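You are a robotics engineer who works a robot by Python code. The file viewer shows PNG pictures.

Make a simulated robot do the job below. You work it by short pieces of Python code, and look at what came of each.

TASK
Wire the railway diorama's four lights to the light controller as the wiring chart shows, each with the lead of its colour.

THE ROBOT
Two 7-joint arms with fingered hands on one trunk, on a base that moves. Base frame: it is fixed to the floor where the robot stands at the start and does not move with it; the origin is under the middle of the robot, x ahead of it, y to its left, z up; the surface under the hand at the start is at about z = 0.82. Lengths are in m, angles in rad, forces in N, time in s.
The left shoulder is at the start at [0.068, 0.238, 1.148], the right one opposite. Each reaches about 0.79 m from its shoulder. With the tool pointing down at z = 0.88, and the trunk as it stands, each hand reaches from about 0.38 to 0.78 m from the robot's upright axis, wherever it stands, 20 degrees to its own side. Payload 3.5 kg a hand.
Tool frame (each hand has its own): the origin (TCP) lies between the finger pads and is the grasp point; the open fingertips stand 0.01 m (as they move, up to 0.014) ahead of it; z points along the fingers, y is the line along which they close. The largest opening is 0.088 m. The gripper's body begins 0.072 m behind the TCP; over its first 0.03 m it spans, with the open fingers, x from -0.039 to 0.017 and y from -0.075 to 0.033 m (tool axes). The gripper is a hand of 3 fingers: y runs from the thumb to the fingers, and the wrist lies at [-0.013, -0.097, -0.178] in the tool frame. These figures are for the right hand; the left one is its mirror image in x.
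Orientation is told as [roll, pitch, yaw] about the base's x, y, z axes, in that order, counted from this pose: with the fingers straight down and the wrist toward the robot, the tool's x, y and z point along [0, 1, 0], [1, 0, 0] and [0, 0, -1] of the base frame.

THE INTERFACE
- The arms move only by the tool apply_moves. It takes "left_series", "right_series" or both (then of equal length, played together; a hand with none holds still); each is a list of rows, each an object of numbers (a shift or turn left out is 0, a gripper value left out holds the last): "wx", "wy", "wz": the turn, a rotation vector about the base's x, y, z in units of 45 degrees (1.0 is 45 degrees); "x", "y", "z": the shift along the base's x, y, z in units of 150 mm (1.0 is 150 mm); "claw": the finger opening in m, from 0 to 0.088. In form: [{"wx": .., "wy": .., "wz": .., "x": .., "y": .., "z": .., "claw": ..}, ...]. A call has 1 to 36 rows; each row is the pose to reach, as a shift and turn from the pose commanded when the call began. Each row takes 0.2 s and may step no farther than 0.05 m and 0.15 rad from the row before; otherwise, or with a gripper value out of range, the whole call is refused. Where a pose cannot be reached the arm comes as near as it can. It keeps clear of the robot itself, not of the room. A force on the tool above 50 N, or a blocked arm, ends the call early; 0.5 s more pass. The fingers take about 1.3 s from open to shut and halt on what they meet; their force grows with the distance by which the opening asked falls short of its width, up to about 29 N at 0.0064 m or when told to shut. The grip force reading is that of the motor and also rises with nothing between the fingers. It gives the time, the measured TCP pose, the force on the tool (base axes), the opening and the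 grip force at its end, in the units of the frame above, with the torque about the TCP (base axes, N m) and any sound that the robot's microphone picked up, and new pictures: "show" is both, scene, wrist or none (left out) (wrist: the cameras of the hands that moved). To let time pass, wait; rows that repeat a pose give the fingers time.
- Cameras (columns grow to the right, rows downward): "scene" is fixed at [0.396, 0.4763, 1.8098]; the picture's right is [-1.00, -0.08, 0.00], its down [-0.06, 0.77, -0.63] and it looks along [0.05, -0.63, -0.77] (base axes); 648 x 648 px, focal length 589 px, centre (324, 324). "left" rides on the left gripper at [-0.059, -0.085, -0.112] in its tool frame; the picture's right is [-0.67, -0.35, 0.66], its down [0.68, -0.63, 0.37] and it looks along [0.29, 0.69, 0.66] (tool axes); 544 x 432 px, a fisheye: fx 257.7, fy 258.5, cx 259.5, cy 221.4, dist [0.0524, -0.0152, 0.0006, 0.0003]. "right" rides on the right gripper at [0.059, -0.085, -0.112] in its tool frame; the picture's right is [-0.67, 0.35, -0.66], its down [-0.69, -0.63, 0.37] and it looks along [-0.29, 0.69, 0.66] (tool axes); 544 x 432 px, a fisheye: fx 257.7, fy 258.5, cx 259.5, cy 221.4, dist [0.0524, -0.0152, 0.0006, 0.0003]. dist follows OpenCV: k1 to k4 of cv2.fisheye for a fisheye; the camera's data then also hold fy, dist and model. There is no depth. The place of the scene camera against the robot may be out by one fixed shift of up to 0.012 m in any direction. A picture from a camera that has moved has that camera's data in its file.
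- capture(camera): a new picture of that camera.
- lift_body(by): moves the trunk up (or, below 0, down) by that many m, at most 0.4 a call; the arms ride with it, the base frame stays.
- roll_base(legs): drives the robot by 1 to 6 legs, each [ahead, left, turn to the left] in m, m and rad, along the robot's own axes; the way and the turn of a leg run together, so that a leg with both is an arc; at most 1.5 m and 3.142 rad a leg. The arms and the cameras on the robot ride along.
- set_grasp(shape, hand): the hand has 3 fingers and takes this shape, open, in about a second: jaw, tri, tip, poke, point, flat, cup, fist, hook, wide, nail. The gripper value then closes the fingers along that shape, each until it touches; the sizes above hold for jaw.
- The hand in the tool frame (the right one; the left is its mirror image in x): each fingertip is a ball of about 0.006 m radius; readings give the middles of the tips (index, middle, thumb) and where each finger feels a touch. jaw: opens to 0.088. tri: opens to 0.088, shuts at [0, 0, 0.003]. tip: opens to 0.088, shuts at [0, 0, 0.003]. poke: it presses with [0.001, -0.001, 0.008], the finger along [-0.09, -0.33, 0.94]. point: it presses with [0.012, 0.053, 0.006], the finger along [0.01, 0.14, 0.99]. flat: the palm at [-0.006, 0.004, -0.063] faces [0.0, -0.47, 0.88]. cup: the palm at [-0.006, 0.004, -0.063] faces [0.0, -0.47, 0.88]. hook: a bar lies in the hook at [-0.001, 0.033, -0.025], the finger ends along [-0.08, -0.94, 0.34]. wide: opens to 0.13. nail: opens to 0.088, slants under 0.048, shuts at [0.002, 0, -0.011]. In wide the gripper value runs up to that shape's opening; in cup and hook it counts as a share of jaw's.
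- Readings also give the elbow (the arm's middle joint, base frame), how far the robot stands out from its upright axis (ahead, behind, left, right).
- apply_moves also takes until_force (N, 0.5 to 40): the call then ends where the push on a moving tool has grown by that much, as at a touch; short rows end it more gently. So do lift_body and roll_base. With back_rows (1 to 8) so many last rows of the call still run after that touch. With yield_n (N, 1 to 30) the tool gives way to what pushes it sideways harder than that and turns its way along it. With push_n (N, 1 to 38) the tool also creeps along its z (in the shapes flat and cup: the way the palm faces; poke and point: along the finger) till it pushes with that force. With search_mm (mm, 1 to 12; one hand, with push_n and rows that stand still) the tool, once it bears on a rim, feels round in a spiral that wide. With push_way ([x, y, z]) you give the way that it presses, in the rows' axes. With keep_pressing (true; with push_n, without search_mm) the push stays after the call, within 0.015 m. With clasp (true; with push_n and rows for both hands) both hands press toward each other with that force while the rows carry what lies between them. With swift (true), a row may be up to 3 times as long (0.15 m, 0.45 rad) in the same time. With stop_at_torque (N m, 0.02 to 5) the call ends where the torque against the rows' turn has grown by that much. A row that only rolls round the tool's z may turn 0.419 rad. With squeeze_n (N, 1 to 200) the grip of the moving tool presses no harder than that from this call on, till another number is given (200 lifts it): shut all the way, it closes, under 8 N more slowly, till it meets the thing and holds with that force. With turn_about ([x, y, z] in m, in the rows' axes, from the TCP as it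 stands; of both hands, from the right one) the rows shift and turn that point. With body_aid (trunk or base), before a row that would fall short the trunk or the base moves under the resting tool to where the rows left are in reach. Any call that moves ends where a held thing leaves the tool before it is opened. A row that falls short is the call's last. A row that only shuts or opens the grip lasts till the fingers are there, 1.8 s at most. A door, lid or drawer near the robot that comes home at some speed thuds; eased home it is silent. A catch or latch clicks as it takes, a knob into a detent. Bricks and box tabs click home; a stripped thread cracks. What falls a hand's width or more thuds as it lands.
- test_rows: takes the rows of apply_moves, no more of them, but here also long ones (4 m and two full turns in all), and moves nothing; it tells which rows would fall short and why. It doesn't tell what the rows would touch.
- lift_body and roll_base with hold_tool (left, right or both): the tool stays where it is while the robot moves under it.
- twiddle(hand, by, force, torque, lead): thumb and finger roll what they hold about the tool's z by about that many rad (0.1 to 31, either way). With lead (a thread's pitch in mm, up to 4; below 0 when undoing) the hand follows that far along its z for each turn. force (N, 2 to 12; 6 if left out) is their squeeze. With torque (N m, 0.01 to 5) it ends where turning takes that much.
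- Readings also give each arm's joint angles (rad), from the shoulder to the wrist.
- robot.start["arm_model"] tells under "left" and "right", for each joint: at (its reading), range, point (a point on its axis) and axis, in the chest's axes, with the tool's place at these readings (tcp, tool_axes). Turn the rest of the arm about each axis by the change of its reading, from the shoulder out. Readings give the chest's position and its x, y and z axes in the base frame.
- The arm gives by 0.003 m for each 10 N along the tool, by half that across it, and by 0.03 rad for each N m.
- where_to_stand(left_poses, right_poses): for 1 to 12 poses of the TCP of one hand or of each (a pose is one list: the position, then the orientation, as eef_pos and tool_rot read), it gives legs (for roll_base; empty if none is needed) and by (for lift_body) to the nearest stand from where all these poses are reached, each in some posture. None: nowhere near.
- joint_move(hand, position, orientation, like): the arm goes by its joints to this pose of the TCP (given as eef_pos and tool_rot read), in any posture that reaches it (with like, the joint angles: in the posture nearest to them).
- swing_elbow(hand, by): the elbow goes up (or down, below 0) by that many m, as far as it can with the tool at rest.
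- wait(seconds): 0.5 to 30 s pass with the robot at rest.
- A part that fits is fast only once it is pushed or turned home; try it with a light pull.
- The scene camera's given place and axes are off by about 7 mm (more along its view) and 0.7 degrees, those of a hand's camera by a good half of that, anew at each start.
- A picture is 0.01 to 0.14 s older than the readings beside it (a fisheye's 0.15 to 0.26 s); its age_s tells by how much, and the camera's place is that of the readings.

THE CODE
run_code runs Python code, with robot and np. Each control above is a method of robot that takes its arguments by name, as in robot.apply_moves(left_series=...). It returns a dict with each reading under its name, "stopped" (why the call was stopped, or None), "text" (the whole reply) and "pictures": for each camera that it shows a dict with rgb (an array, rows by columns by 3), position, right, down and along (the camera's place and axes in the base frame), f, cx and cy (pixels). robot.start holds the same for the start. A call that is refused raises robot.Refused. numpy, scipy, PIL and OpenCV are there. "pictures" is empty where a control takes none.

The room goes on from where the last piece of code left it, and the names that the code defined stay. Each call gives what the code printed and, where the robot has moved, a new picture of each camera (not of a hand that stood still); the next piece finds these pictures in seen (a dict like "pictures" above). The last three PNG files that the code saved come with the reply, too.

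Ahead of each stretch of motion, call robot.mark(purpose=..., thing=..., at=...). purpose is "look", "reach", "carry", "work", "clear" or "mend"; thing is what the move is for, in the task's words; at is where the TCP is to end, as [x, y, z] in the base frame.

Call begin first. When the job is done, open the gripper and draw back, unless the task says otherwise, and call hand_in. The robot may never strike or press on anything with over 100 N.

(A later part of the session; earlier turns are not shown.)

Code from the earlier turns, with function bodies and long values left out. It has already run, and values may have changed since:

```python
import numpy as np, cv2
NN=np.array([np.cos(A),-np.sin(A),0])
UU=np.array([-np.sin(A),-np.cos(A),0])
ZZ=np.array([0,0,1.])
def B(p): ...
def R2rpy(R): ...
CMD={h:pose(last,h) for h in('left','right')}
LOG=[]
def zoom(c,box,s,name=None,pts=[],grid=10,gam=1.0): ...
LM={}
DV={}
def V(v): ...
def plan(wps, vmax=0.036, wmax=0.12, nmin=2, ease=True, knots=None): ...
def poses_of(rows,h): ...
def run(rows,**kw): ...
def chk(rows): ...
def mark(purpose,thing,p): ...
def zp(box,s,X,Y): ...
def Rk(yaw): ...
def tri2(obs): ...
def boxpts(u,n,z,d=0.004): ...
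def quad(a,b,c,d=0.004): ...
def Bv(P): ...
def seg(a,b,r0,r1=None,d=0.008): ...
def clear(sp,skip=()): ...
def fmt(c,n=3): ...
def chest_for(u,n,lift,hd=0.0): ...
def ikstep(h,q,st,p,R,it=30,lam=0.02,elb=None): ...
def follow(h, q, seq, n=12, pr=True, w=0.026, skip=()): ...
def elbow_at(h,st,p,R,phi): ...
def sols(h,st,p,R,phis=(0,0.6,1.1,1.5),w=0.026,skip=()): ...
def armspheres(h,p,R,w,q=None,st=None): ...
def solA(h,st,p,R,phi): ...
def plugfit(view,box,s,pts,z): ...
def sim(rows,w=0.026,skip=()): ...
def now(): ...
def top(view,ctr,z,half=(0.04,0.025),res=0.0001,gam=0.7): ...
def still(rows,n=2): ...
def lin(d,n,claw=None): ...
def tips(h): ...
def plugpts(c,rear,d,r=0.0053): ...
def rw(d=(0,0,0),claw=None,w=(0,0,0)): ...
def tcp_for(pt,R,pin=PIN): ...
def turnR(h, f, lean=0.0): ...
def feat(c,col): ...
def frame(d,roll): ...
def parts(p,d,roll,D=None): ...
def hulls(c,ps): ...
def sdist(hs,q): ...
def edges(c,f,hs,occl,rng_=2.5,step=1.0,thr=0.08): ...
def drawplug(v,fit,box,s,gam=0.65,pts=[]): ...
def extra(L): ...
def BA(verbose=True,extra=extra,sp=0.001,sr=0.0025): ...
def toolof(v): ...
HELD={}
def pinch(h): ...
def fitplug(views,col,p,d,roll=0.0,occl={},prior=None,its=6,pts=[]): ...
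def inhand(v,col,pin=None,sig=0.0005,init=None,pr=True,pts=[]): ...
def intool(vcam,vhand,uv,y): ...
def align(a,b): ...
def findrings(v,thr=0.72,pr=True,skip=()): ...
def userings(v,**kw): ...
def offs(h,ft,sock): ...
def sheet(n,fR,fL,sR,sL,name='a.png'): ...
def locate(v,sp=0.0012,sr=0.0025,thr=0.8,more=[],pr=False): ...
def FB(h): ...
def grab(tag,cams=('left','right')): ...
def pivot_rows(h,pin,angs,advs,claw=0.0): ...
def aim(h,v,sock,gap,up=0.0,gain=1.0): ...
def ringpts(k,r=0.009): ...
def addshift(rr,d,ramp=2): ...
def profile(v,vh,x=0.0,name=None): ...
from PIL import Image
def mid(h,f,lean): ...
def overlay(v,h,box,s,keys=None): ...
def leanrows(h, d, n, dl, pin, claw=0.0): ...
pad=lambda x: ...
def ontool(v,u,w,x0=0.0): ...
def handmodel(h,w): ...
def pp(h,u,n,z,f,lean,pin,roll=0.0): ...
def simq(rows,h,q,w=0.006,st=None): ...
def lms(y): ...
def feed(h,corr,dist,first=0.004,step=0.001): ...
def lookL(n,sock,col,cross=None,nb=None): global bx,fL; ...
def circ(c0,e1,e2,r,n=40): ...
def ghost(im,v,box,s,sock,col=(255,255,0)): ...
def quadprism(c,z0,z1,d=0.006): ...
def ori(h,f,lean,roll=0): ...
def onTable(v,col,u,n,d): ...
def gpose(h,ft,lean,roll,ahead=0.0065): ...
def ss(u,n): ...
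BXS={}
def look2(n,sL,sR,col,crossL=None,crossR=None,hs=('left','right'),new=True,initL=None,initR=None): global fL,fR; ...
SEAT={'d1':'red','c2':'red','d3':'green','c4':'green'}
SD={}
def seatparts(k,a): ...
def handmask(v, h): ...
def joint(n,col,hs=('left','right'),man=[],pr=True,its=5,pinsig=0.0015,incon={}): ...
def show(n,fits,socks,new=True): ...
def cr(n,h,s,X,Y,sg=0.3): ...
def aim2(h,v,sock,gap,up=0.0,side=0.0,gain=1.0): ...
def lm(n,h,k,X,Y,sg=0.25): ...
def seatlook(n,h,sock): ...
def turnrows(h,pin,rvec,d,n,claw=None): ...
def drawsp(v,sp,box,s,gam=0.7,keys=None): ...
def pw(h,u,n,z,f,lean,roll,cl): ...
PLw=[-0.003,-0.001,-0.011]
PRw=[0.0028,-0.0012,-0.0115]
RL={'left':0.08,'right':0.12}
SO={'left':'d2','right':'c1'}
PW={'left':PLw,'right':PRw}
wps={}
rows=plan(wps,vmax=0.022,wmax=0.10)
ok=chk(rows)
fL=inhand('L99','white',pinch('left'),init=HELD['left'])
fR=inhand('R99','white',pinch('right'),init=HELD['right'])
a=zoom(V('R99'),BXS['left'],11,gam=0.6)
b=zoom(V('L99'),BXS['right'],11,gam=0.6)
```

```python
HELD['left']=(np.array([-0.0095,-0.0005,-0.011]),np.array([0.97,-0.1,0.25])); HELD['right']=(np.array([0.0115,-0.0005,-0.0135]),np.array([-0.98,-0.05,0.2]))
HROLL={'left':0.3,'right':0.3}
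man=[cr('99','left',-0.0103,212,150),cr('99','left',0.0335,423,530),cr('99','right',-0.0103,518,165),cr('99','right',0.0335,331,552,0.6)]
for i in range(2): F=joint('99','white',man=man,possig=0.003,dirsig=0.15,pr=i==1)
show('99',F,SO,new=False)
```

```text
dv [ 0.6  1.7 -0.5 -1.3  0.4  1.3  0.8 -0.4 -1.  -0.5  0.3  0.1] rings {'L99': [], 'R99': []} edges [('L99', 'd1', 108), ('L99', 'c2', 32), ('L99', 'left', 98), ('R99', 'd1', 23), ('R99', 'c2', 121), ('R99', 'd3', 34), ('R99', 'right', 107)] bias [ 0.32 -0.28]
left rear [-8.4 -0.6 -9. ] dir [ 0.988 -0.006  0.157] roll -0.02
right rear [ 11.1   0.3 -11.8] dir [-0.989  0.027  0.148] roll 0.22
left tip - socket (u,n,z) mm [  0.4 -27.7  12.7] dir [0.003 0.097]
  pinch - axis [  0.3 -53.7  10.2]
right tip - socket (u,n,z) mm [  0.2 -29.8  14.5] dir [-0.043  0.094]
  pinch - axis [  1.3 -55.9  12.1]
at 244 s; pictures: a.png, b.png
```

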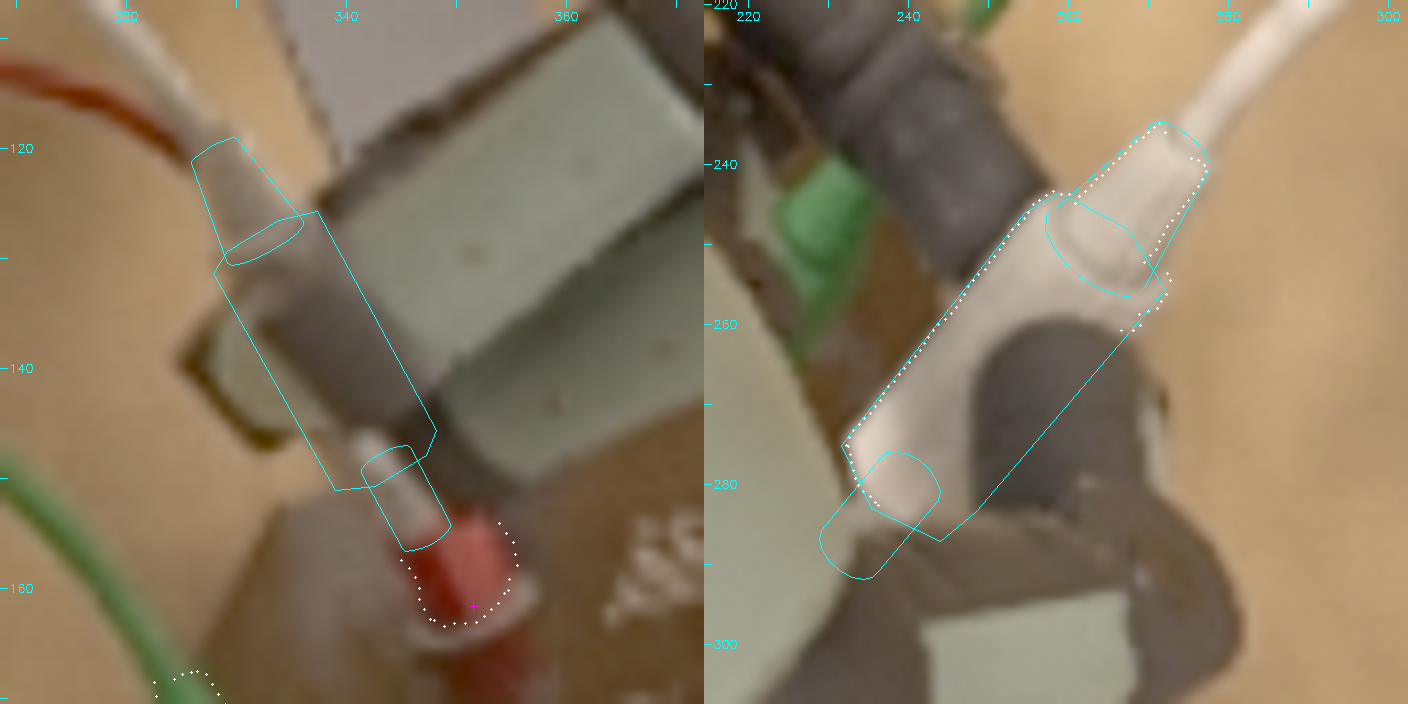

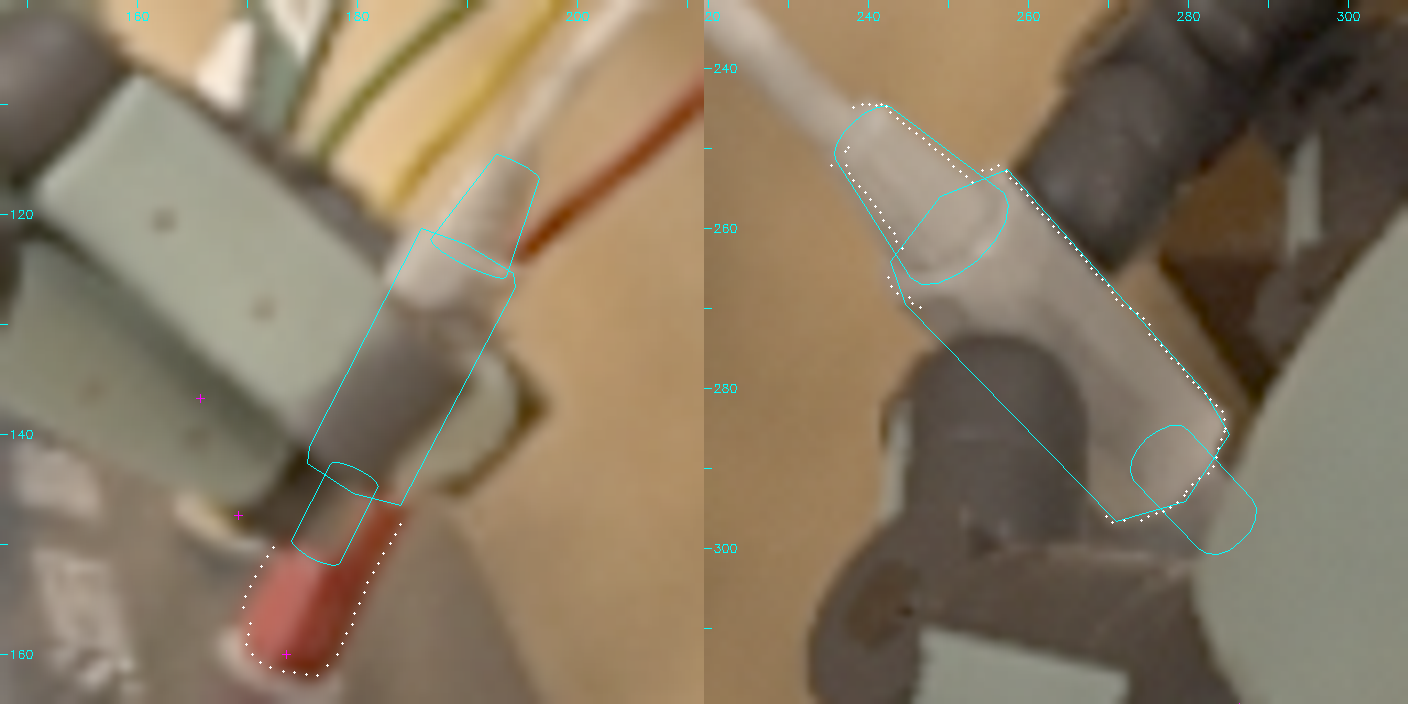

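```python
tL=aim2('left','L99','d2',0.005,0.02); tR=aim2('right','R99','c1',0.006,0.02)
wps={}
for h,t in(('left',tL),('right',tR)):
    p0,R0_=CMD[h]; mid=t[0]-0.010*NN+0.002*ZZ
    wps[h]=[(mid,t[1],None),(t[0],t[1],None)]
    print(h,B(t[0]),np.round(R2rpy(t[1]),3))
rows=plan(wps,vmax=0.008,wmax=0.04); ok=chk(rows); sim(rows,0.006); assert ok
for k in rows:
    for x in rows[k]: x['claw']=0.0
r=run(rows,squeeze_n=14); tips('left'); tips('right'); grab('100')
DV['L100']=DV['L99'].copy(); DV['R100']=DV['R99'].copy()
F=joint('100','white')
show('100',F,SO)
a=zoom(V('R100'),BXS['left'],11,gam=0.6); b=zoom(V('L100'),BXS['right'],11,gam=0.6)
Image.fromarray(np.hstack([a,b])).save('c.png')
```

```text
left [ 0.0756 -0.025   0.8518] [ 0.178  0.079 -1.809]
right [ 0.2607 -0.0233  0.8501] [-0.172  0.119  1.309]
4 rows: ['every row is in reach']
left q [ 1.55  0.95 -1.69  1.65  2.08 -0.66 -0.69] err 0.0000 elb [-0.208 -0.206  1.162] path fing/dio 17 end fing/dio 17 palm/dio 20 flange/dio 45
right q [ 1.48  0.88 -1.57  1.65  1.87 -0.77 -0.41] err 0.0000 elb [ 0.558 -0.191  1.142] path fing/ctl 14 end fing/ctl 14 palm/ctl 18 fing/dio 27
t 246.4 stopped: None | base [ 0.1825 -0.536 ] 0.011 chest [-0.092, -0.1647, 1.1495]
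  left B [ 0.0751 -0.024   0.8502] rot [0.173, 0.075, -1.811] F [0.1, -0.1, 0.5] T [0.01, 0.03, 0.01] w 0.0057 g 6.1 elb [-0.2079 -0.2079  1.1625] q [1.538, 0.956, -1.674, 1.66, 2.077, -0.672, -0.689]
  right B [ 0.2612 -0.0239  0.8496] rot [-0.168, 0.122, 1.3] F [0.6, -0.3, 0.3] T [-0.01, 0.01, 0.01] w 0.0071 g 6.4 elb [ 0.5638 -0.1914  1.1407] q [1.484, 0.892, -1.566, 1.67, 1.848, -0.775, -0.375]
  >> left joints allow a turn about the tool's z of: [3.665, -0.175]
  >> right joints allow a turn about the tool's z of: [0.175, -3.84]
   left tips [[-0.0031, 0.0082, -0.0103], [0.0069, -0.0022, -0.0485], [-0.0028, -0.0102, -0.011]] touch [[-0.0029, 0.0036, -0.0092], None, [-0.003, -0.0062, -0.0096]]
   right tips [[0.0028, 0.0072, -0.0108], [-0.0063, -0.0022, -0.0494], [0.0021, -0.0123, -0.0111]] touch [[0.0032, 0.0033, -0.0113], None, [0.0033, -0.0077, -0.0097]]
dv [-1.3  0.6  1.   0.9 -0.5 -3.1  0.2 -0.9 -2.  -0.3  0.9  0.1] rings {'L100': ['c1'], 'R100': []} edges [('L100', 'd1', 145), ('L100', 'c4', 13), ('L100', 'd4', 15), ('L100', 'left', 101), ('R100', 'c2', 136), ('R100', 'd3', 94), ('R100', 'd4', 52), ('R100', 'right', 112)] bias [0.01 0.03]
left rear [-8.5 -1.4 -8.9] dir [ 0.99  -0.043  0.131] roll 0.00
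right rear [ 10.7  -0.6 -11.8] dir [-0.992  0.013  0.123] roll 0.23
left tip - socket (u,n,z) mm [-0.9 -5.6  0.7] dir [-0.029  0.045]
  pinch - axis [ -0.2 -31.8  -0.4]
right tip - socket (u,n,z) mm [ 2.5 -6.8 -0.5] dir [0.02  0.042]
  pinch - axis [  2.  -33.   -1.6]
at 246 s; pictures: scene, right, left, a.png, b.png, c.png
```

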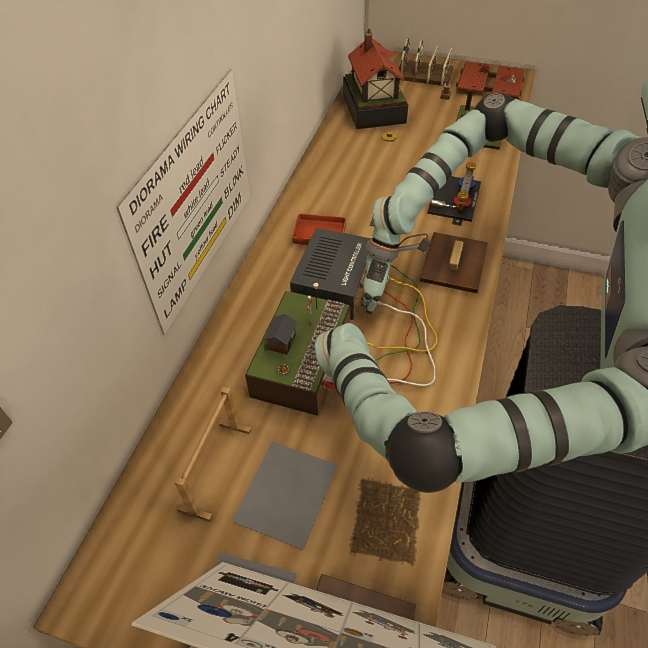

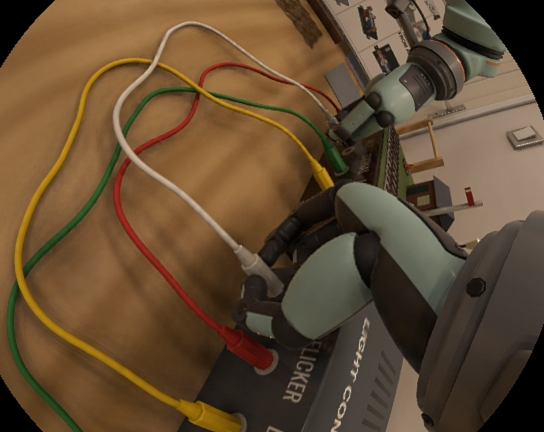

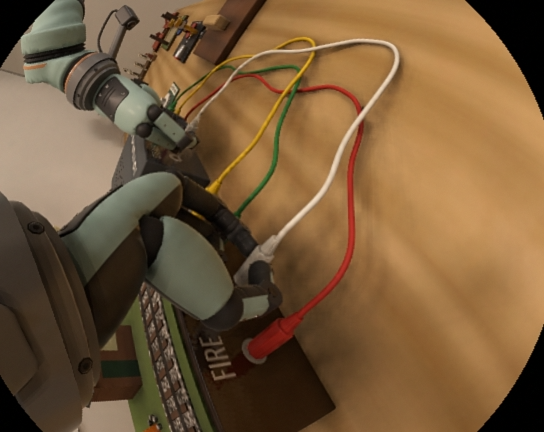

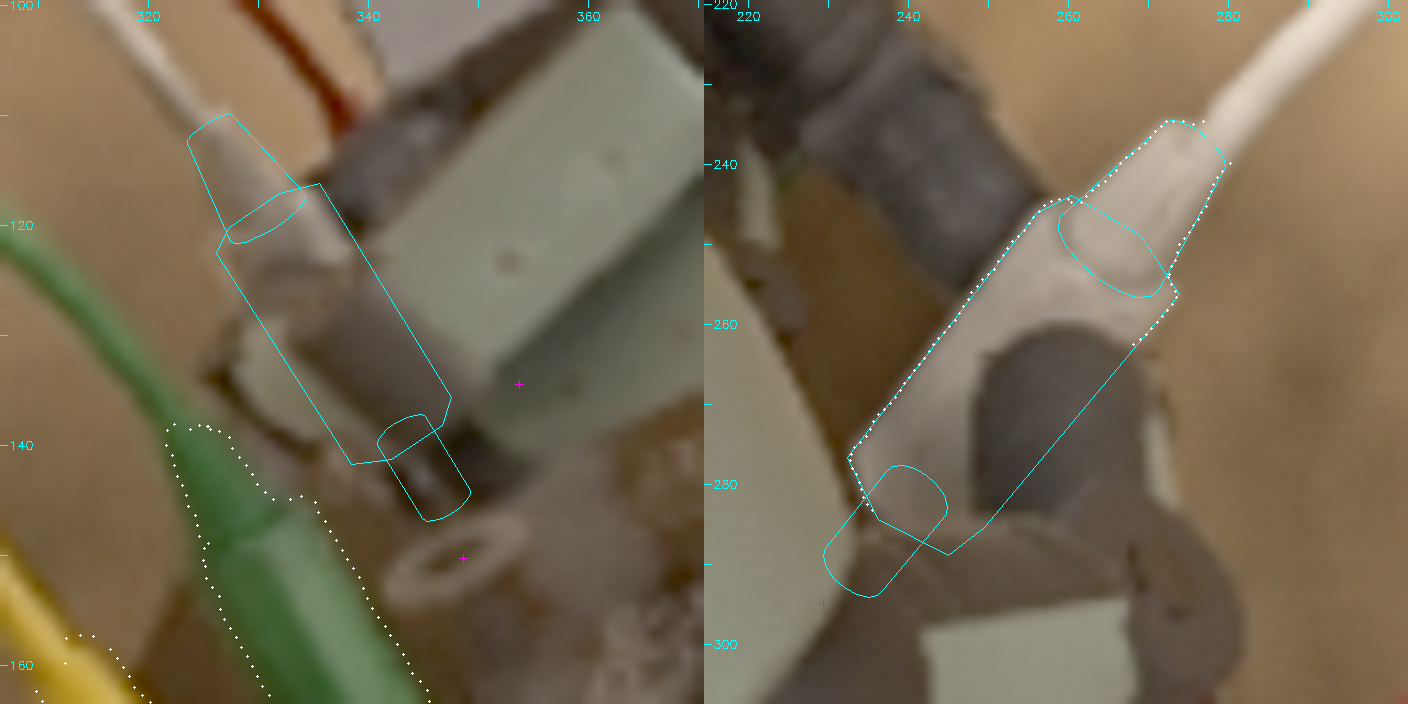

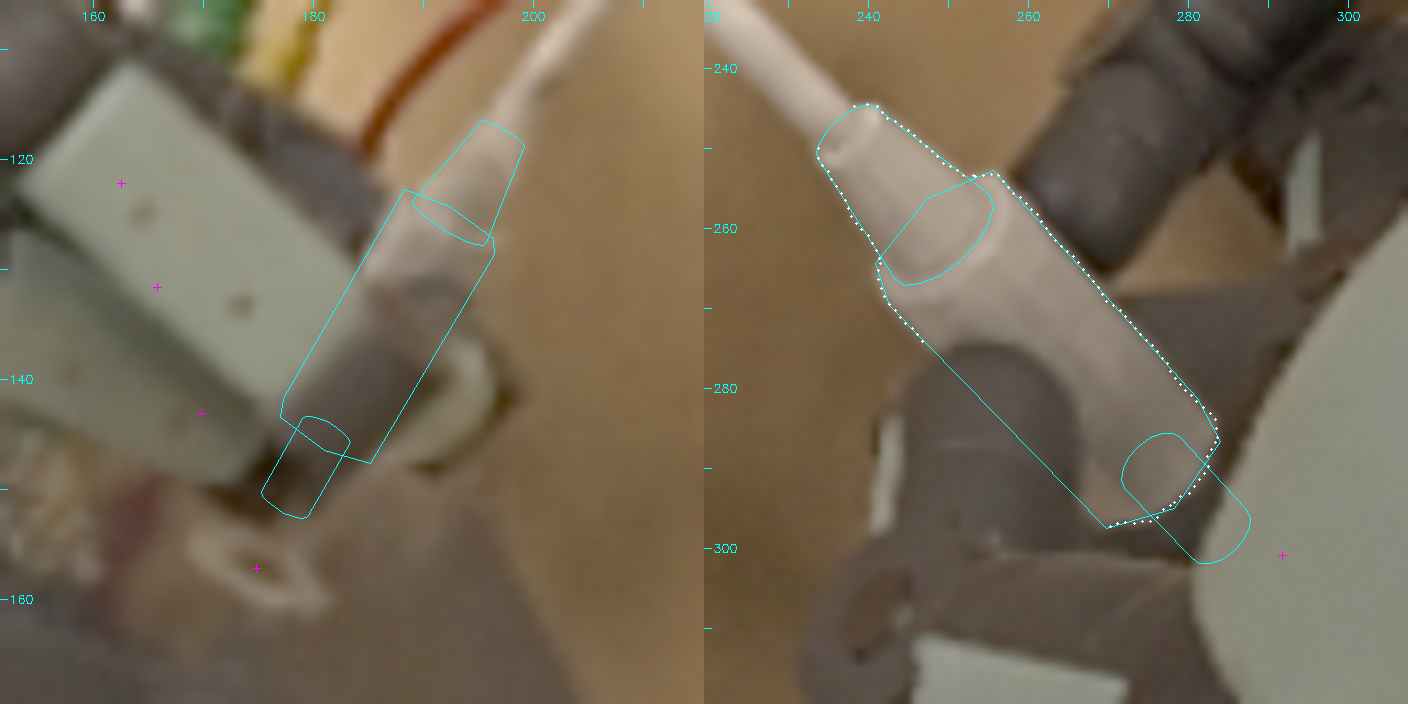

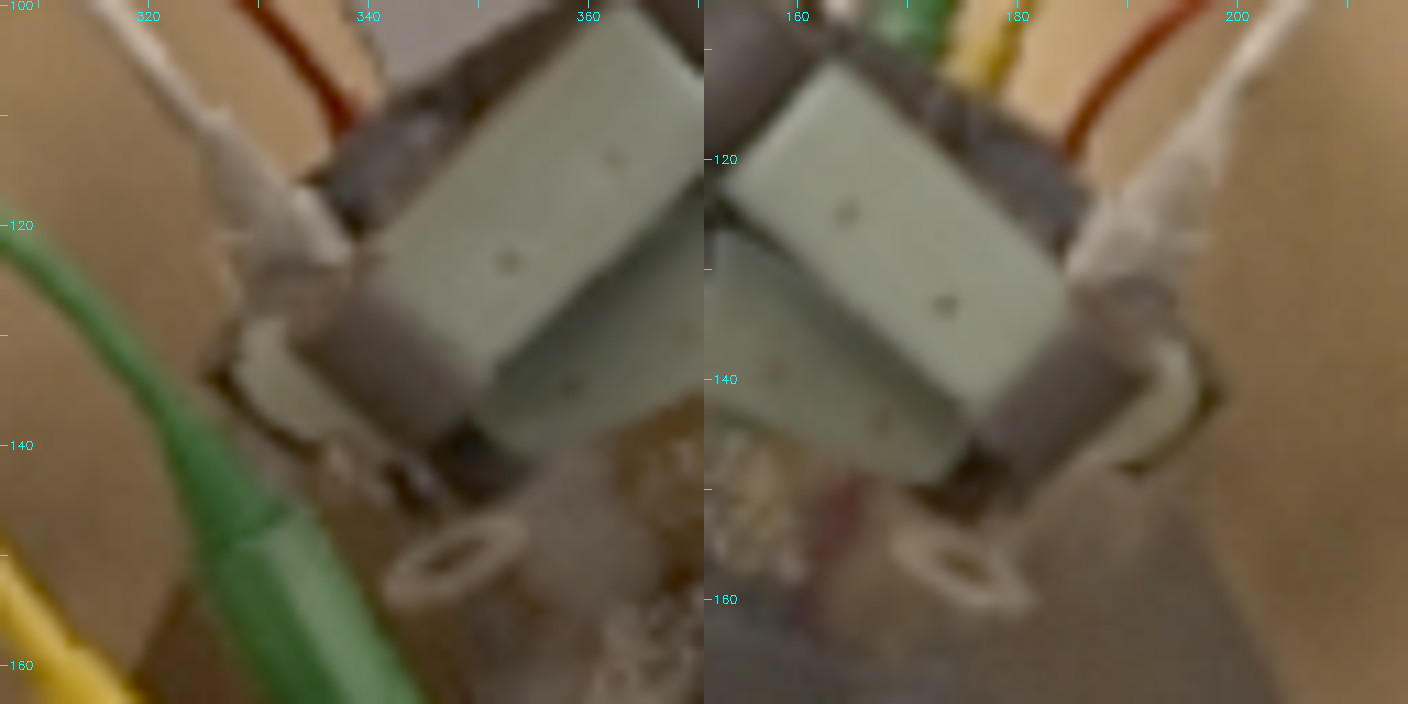

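```python
man=[cr('100','left',-0.0103,212,133),cr('100','left',0.030,417,482,0.4),lm('100','left','d2',455,560),cr('100','right',-0.0103,501,135),lm('100','right','c1',258,568)]
for i in range(2): F=joint('100','white',man=man,possig=0.002,dirsig=0.1,pr=i==1)
show('100',F,SO,new=False)
a=zoom(V('L100'),(205,255,315,385),6.5,gam=0.6,pts=[LM['d1'],LM['d2']]); b=zoom(V('R100'),(205,265,315,395),6.5,gam=0.55,pts=[LM['c1'],LM['c2']])
Image.fromarray(np.hstack([a,b])).save('c.png')
```

```text
dv [-1.1  0.5  0.9  0.2 -0.2 -4.1  0.2 -0.9 -1.9  1.1  0.1  0.5] rings {'L100': ['c1'], 'R100': []} edges [('L100', 'd1', 143), ('L100', 'c4', 11), ('L100', 'd4', 17), ('L100', 'left', 101), ('R100', 'c2', 135), ('R100', 'd3', 92), ('R100', 'd4', 56), ('R100', 'right', 115)] bias [0.   0.12]
left rear [-8.2 -1.5 -8.9] dir [ 0.988 -0.023  0.152] roll -0.02
right rear [ 10.6  -0.5 -11.7] dir [-0.992  0.016  0.128] roll 0.22
left tip - socket (u,n,z) mm [-0.3 -5.2 -0. ] dir [-0.009  0.022]
  pinch - axis [ -0.  -31.3  -0.6]
right tip - socket (u,n,z) mm [ 2.4 -6.7 -0.6] dir [0.018 0.037]
  pinch - axis [  2.  -32.8  -1.6]
at 246 s; pictures: a.png, b.png, c.png
```

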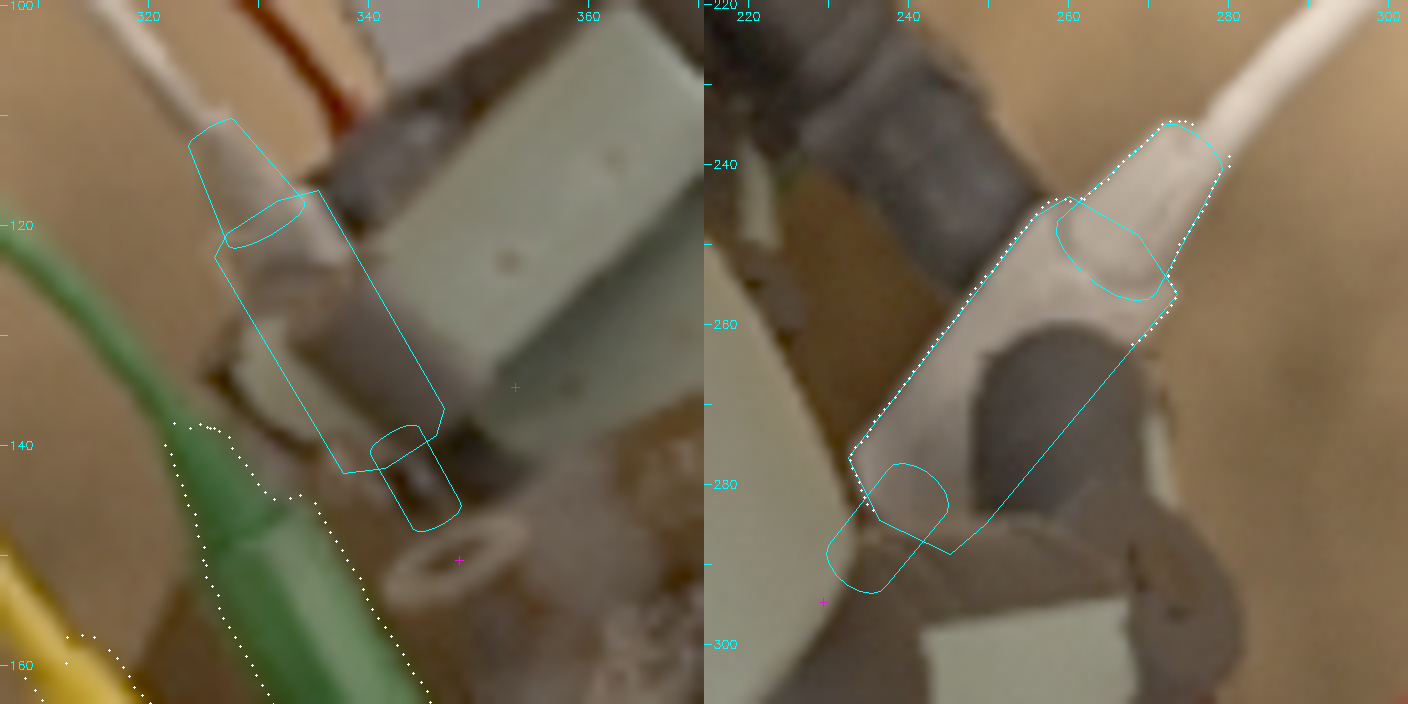

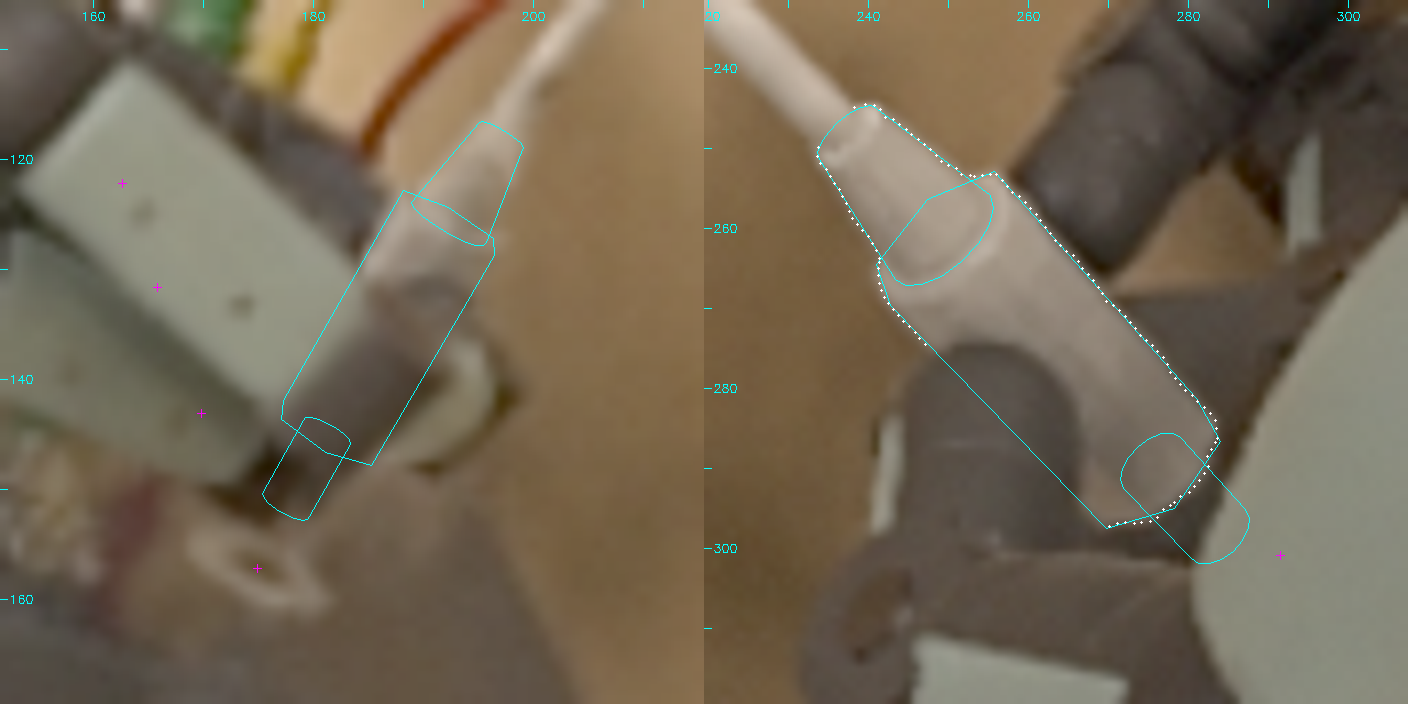

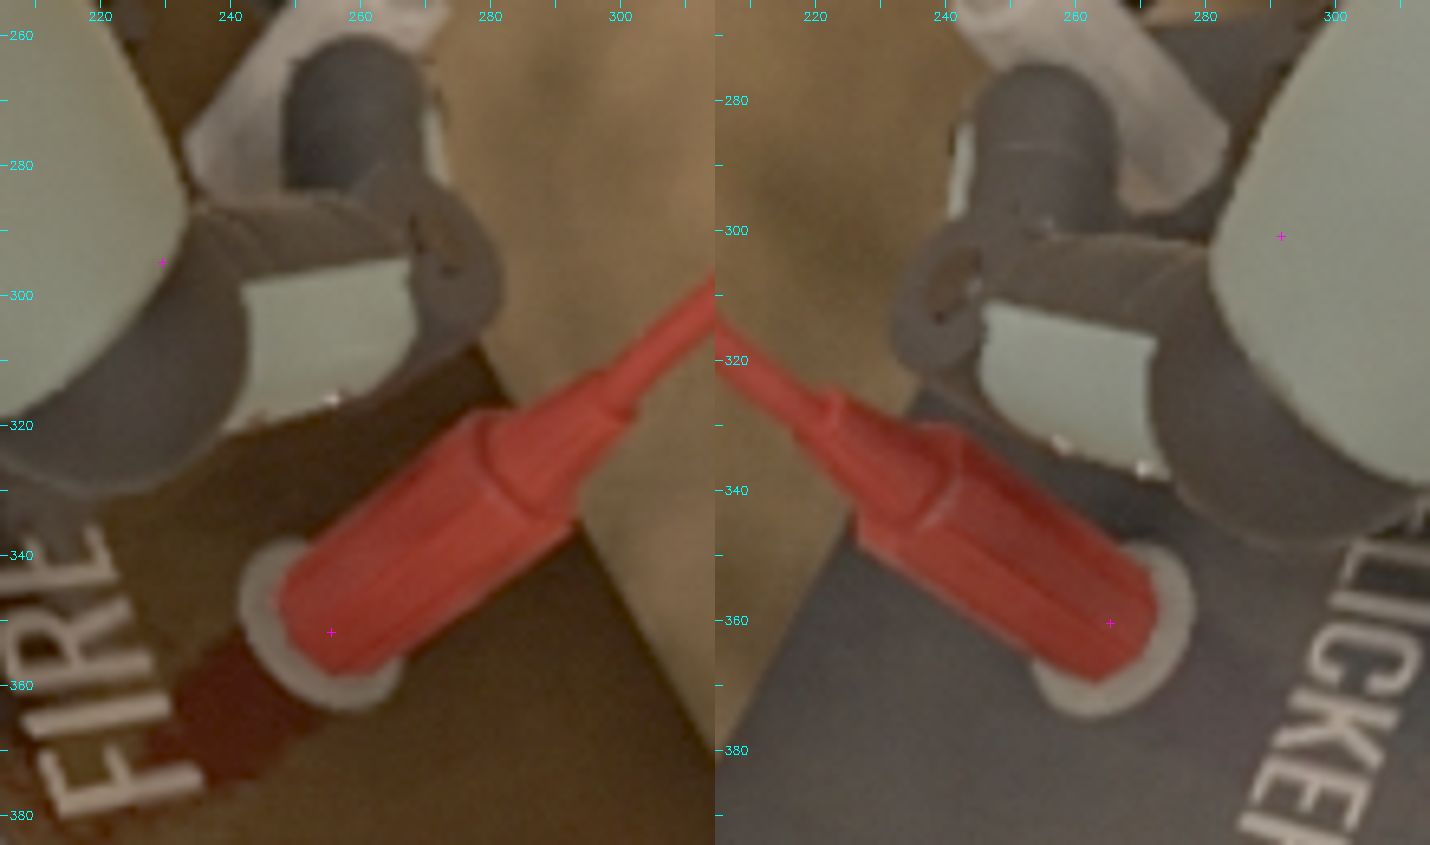

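```python
mark('work','white lead into HUT',CMD['left'][0]+0.014*NN)
rows=feed('left',0.0003*UU,0.0105,first=0.004)
r=run(rows,until_force=4.5,squeeze_n=14); tips('left'); print(FB('left')); grab('101')
DV['L101']=DV['L100'].copy(); DV['R101']=DV['R100'].copy()
F=joint('101','white',hs=('left',),possig=0.0015,dirsig=0.08)
show('101',F,SO,new=False)
zoom(V('R101'),BXS['left'],11,'c.png',gam=0.6);
```

```text
t 248.5 stopped: None | base [ 0.1825 -0.536 ] 0.011 chest [-0.093, -0.1646, 1.15]
  left B [ 0.0758 -0.0151  0.8509] rot [0.173, 0.076, -1.808] F [-3.2, 0.1, -0.7] T [-0.04, -0.03, 0.05] w 0.0057 g 13.8 elb [-0.207  -0.203   1.1612] q [1.548, 0.937, -1.686, 1.616, 2.129, -0.677, -0.737]
  >> left joints allow a turn about the tool's z of: [3.665, -0.175]
   left tips [[-0.0034, 0.0063, -0.0097], [0.0069, -0.0022, -0.0485], [-0.0028, -0.0102, -0.011]] touch [[-0.0027, 0.0038, -0.0086], None, [-0.0026, -0.007, -0.0081]]
[ 0.6 -3.1 -0.7]
dv [-0.1  1.2  0.5  1.9 -0.7 -0.5 -0.3 -1.2 -1.5  0.3  0.6 -0. ] rings {'L101': ['c1'], 'R101': []} edges [('L101', 'd1', 157), ('L101', 'd3', 18), ('L101', 'c4', 9), ('L101', 'd4', 35), ('L101', 'left', 109), ('R101', 'd1', 15), ('R101', 'c2', 132), ('R101', 'd3', 81), ('R101', 'd4', 48)] bias [-0.01  0.03]
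left rear [-11.1  -1.5  -8.9] dir [ 0.994 -0.009  0.106] roll 0.09
left tip - socket (u,n,z) mm [-0.1  1.7  1.3] dir [0.002 0.068]
  pinch - axis [ -0.1 -24.4  -0.4]
at 249 s; pictures: scene, left, a.png, c.png
```

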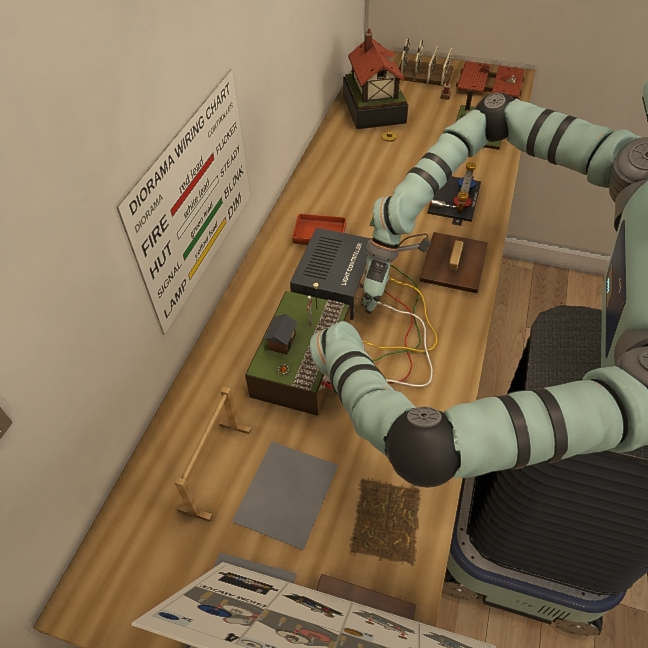

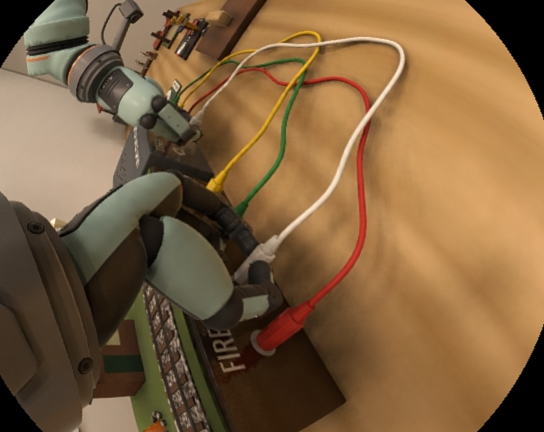

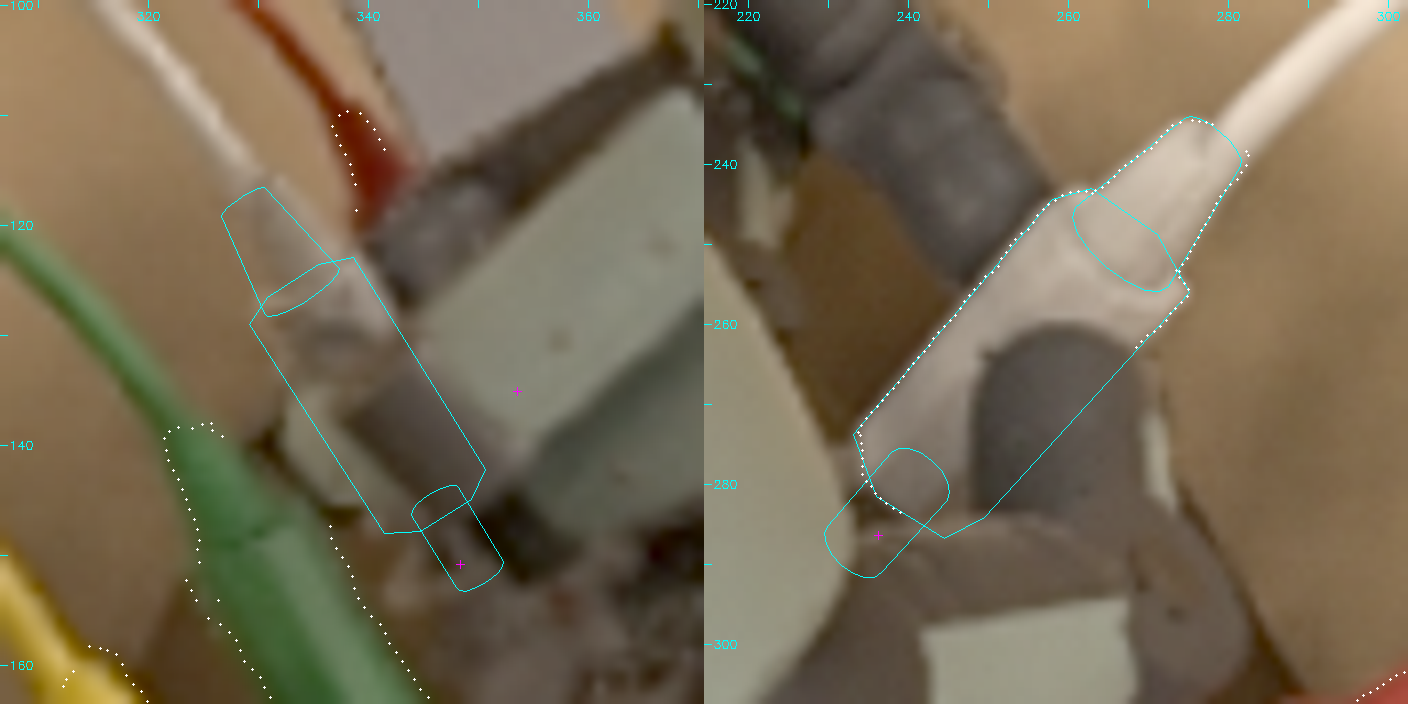

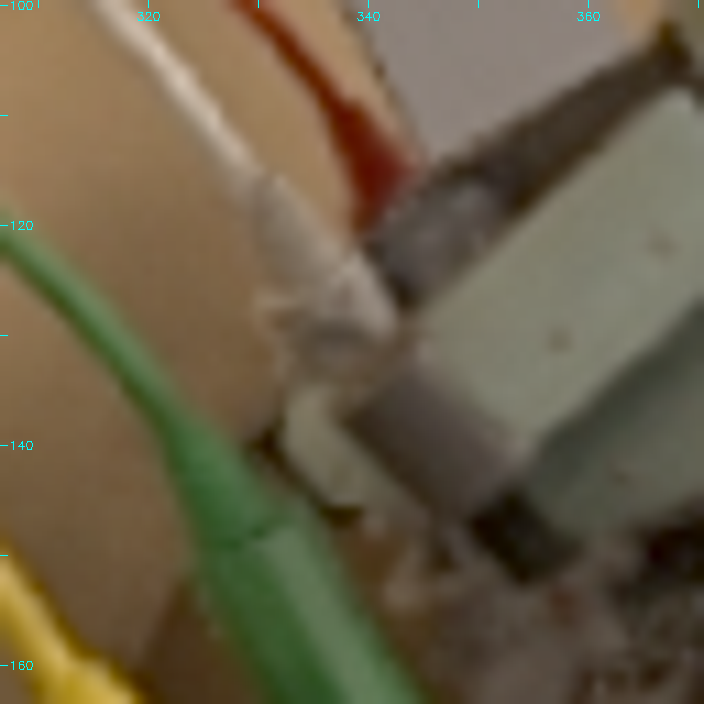

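```python
man=[cr('101','left',-0.0103,260,195)]
for i in range(2): F=joint('101','white',hs=('left',),man=man,possig=0.002,dirsig=0.1,pr=i==1)
show('101',F,SO,new=False)
for l in LOG[-19:]:
    print([x for x in l.split('\n') if x.startswith(('clock','left_eef','left_tool','left_touch','left_width','left_ft','heard'))])
```

```text
dv [ 0.1  1.1  0.4  1.3 -0.2 -1.  -0.4 -1.2 -1.5  0.   0.6  0.9] rings {'L101': ['c1'], 'R101': []} edges [('L101', 'd1', 154), ('L101', 'd3', 18), ('L101', 'd4', 37), ('L101', 'left', 105), ('R101', 'd1', 17), ('R101', 'c2', 137), ('R101', 'd3', 81), ('R101', 'd4', 49)] bias [-0.02  0.1 ]
left rear [-11.2  -2.3  -9.9] dir [0.989 0.026 0.146] roll 0.05
left tip - socket (u,n,z) mm [0.4 1.7 0.7] dir [0.035 0.024]
  pinch - axis [ -0.5 -24.5   0. ]
['clock: 203.5', 'left_eef_pos: [0.4017, -0.2514, 0.8504]', 'left_tool_rot: [0.256, 0.124, -1.713]', 'left_ft_force: [0.5, -0.6, -0.5]', 'left_width: 0.0067', 'left_touch: [[-0.0033, 0.0041, -0.0109], -, [-0.0029, -0.0071, -0.0115]]']
['clock: 205.8', 'left_eef_pos: [0.4027, -0.2514, 0.8508]', 'left_tool_rot: [0.26, 0.125, -1.773]', 'left_ft_force: [0.3, 0.2, -0.1]', 'left_width: 0.0067', 'left_touch: [[-0.0027, 0.0042, -0.0096], -, [-0.0027, -0.0068, -0.0109]]']
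['clock: 208.2', 'left_eef_pos: [0.4089, -0.2508, 0.8514]', 'left_tool_rot: [0.26, 0.125, -1.773]', 'left_ft_force: [-2.2, -0.8, -0.2]', 'left_width: 0.0066', 'left_touch: [[-0.0022, 0.0036, -0.0091], -, [-0.0025, -0.0064, -0.0117]]']
['clock: 209.8', 'left_eef_pos: [0.4107, -0.2534, 0.8512]', 'left_tool_rot: [0.26, 0.125, -1.773]', 'left_ft_force: [-5.0, -0.8, -2.3]', 'left_width: 0.0063', 'left_touch: [[-0.0015, 0.0036, -0.0085], -, [-0.003, -0.0073, -0.0117]]']
['clock: 212.3', 'left_eef_pos: [0.4152, -0.2567, 0.8503]', 'left_tool_rot: [0.428, 0.114, -1.759]', 'left_ft_force: [-6.3, 0.0, -3.1]', 'left_width: 0.0058', 'left_touch: [[-0.001, 0.0053, -0.0095], -, [-0.0042, -0.0059, -0.0102]]']
['clock: 214.7', 'left_eef_pos: [0.42, -0.2555, 0.8509]', 'left_tool_rot: [0.481, 0.117, -1.745]', 'left_ft_force: [-15.8, 0.7, -7.6]', 'left_width: 0.0049', 'left_touch: [[-0.0009, 0.0047, -0.007], -, [-0.0011, -0.0059, -0.0085]]', 'heard: snap']
['clock: 216.0', 'left_eef_pos: [0.4175, -0.2538, 0.8507]', 'left_tool_rot: [0.486, 0.117, -1.745]', 'left_ft_force: [1.7, -3.4, -4.4]', 'left_width: 0.0047', 'left_touch: [[-0.0014, 0.0046, -0.0079], -, [-0.0005, -0.0063, -0.0095]]']
['clock: 218.8', 'left_eef_pos: [0.4082, -0.2505, 0.8791]', 'left_tool_rot: [0.489, 0.118, -1.746]', 'left_ft_force: [0.4, 0.1, 1.2]', 'left_width: 0.0138']
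['clock: 222.4', 'left_eef_pos: [0.4249, -0.1249, 0.9337]', 'left_tool_rot: [0.248, -0.002, -0.229]', 'left_ft_force: [-0.1, 0.0, 0.0]', 'left_width: 0.0187']
['clock: 227.7', 'left_eef_pos: [0.2926, -0.7418, 0.8372]', 'left_tool_rot: [0.232, -0.017, -0.279]', 'left_ft_force: [0.2, 1.1, -0.6]', 'left_width: 0.0187']
['clock: 230.0', 'left_eef_pos: [0.2921, -0.7436, 0.8174]', 'left_tool_rot: [0.229, -0.023, -0.257]', 'left_ft_force: [0.2, -0.3, 1.2]', 'left_width: 0.0198', 'left_touch: [[-0.0048, 0.0129, -0.0044], -, [-0.006, -0.0129, -0.0056]]']
['clock: 231.1', 'left_eef_pos: [0.2892, -0.7435, 0.8158]', 'left_tool_rot: [0.229, -0.025, -0.257]', 'left_ft_force: [0.1, 0.2, 4.4]', 'left_width: 0.0208', 'left_touch: [[-0.0044, 0.0131, -0.0043], -, [-0.0076, -0.012, -0.0056]]']
['clock: 231.9', 'left_eef_pos: [0.2898, -0.7433, 0.8169]', 'left_tool_rot: [0.227, -0.025, -0.257]', 'left_ft_force: [1.8, 0.4, 5.1]', 'left_width: 0.014', 'left_touch: [[-0.0045, 0.0059, -0.0059], -, [-0.0044, -0.0083, -0.0065]]']
['clock: 233.0', 'left_eef_pos: [0.291, -0.7422, 0.8156]', 'left_tool_rot: [0.229, -0.027, -0.258]', 'left_ft_force: [1.9, 2.2, 6.1]', 'left_width: 0.0085', 'left_touch: [[-0.0052, 0.0075, -0.0092], -, [-0.0028, -0.0073, -0.0121]]']
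['clock: 235.0', 'left_eef_pos: [0.2896, -0.7451, 0.8582]', 'left_tool_rot: [0.229, -0.022, -0.258]', 'left_ft_force: [0.0, 0.3, -0.2]', 'left_width: 0.0074', 'left_touch: [[-0.0032, 0.0049, -0.0103], -, [-0.0034, -0.0072, -0.0109]]']
['clock: 236.7', 'left_eef_pos: [0.2647, -0.7456, 0.9666]', 'left_tool_rot: [0.502, -0.006, -0.228]', 'left_ft_force: [-0.9, -0.2, -0.3]', 'left_width: 0.0075', 'left_touch: [[-0.0031, 0.005, -0.0105], -, [-0.0031, -0.0073, -0.0109]]']
['clock: 244.3', 'left_eef_pos: [0.3932, -0.1678, 0.8627]', 'left_tool_rot: [0.255, 0.079, -1.805]', 'left_ft_force: [0.4, -0.3, -0.6]', 'left_width: 0.0059', 'left_touch: [[-0.0028, 0.0041, -0.0085], -, [-0.0029, -0.0074, -0.0098]]']
['clock: 246.4', 'left_eef_pos: [0.4158, -0.1723, 0.8502]', 'left_tool_rot: [0.173, 0.075, -1.811]', 'left_ft_force: [0.1, -0.1, 0.5]', 'left_width: 0.0057', 'left_touch: [[-0.0029, 0.0036, -0.0092], -, [-0.003, -0.0062, -0.0096]]']
['clock: 248.5', 'left_eef_pos: [0.4243, -0.175, 0.8509]', 'left_tool_rot: [0.173, 0.076, -1.808]', 'left_ft_force: [-3.2, 0.1, -0.7]', 'left_width: 0.0057', 'left_touch: [[-0.0027, 0.0038, -0.0086], -, [-0.0026, -0.007, -0.0081]]']
at 249 s; pictures: a.png
```

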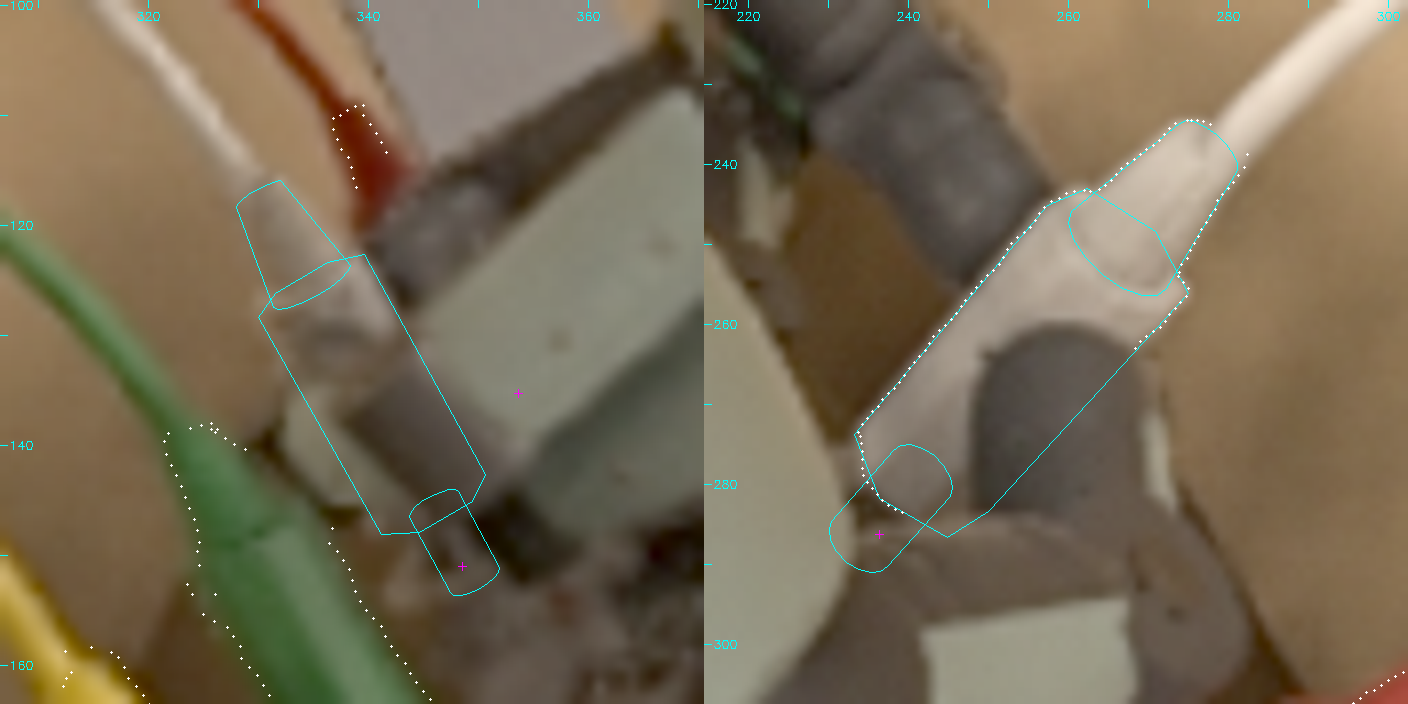

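```python
N=13
angs=[0.18*min(1,(i+1)/11) for i in range(N)]; advs=[0.001*(i+1) for i in range(N)]
rr=pivot_rows('left',[-0.0027,-0.0015,-0.0088],angs,advs)
rr=addshift(rr,0.0005*UU,3)
rows={'left_series':rr}; sim(rows,0.006)
r=run(rows,until_force=15,squeeze_n=28); tips('left'); print(FB('left'))
seatlook('102','left','d2')
```

```text
left q [ 1.58  0.94 -1.77  1.67  1.82 -0.47 -0.63] err 0.0000 elb [-0.205 -0.205  1.17 ] path fing/dio -1 end fing/dio -1 palm/dio 6 flange/dio 41
t 251.5 stopped: None | base [ 0.1826 -0.5361] 0.011 chest [-0.0943, -0.1643, 1.15]
  left B [ 0.0772 -0.0056  0.8526] rot [0.35, 0.079, -1.799] F [-15.8, 2.7, -1.3] T [0.0, -0.07, -0.05] w 0.0036 g 27.7 elb [-0.2042 -0.207   1.1732] q [1.588, 0.955, -1.766, 1.7, 1.794, -0.473, -0.599]
  >> left joints allow a turn about the tool's z of: [4.014, 0.0]
  >> heard: snap
   left tips [[-0.0027, 0.007, -0.0112], [0.0069, -0.0022, -0.0485], [-0.0054, -0.0112, -0.0106]] touch [[-0.0009, 0.0039, -0.0076], None, [-0.0034, -0.0076, -0.0085]]
[  1.  -16.   -1.3]
at 252 s; pictures: scene, left, a.png
```

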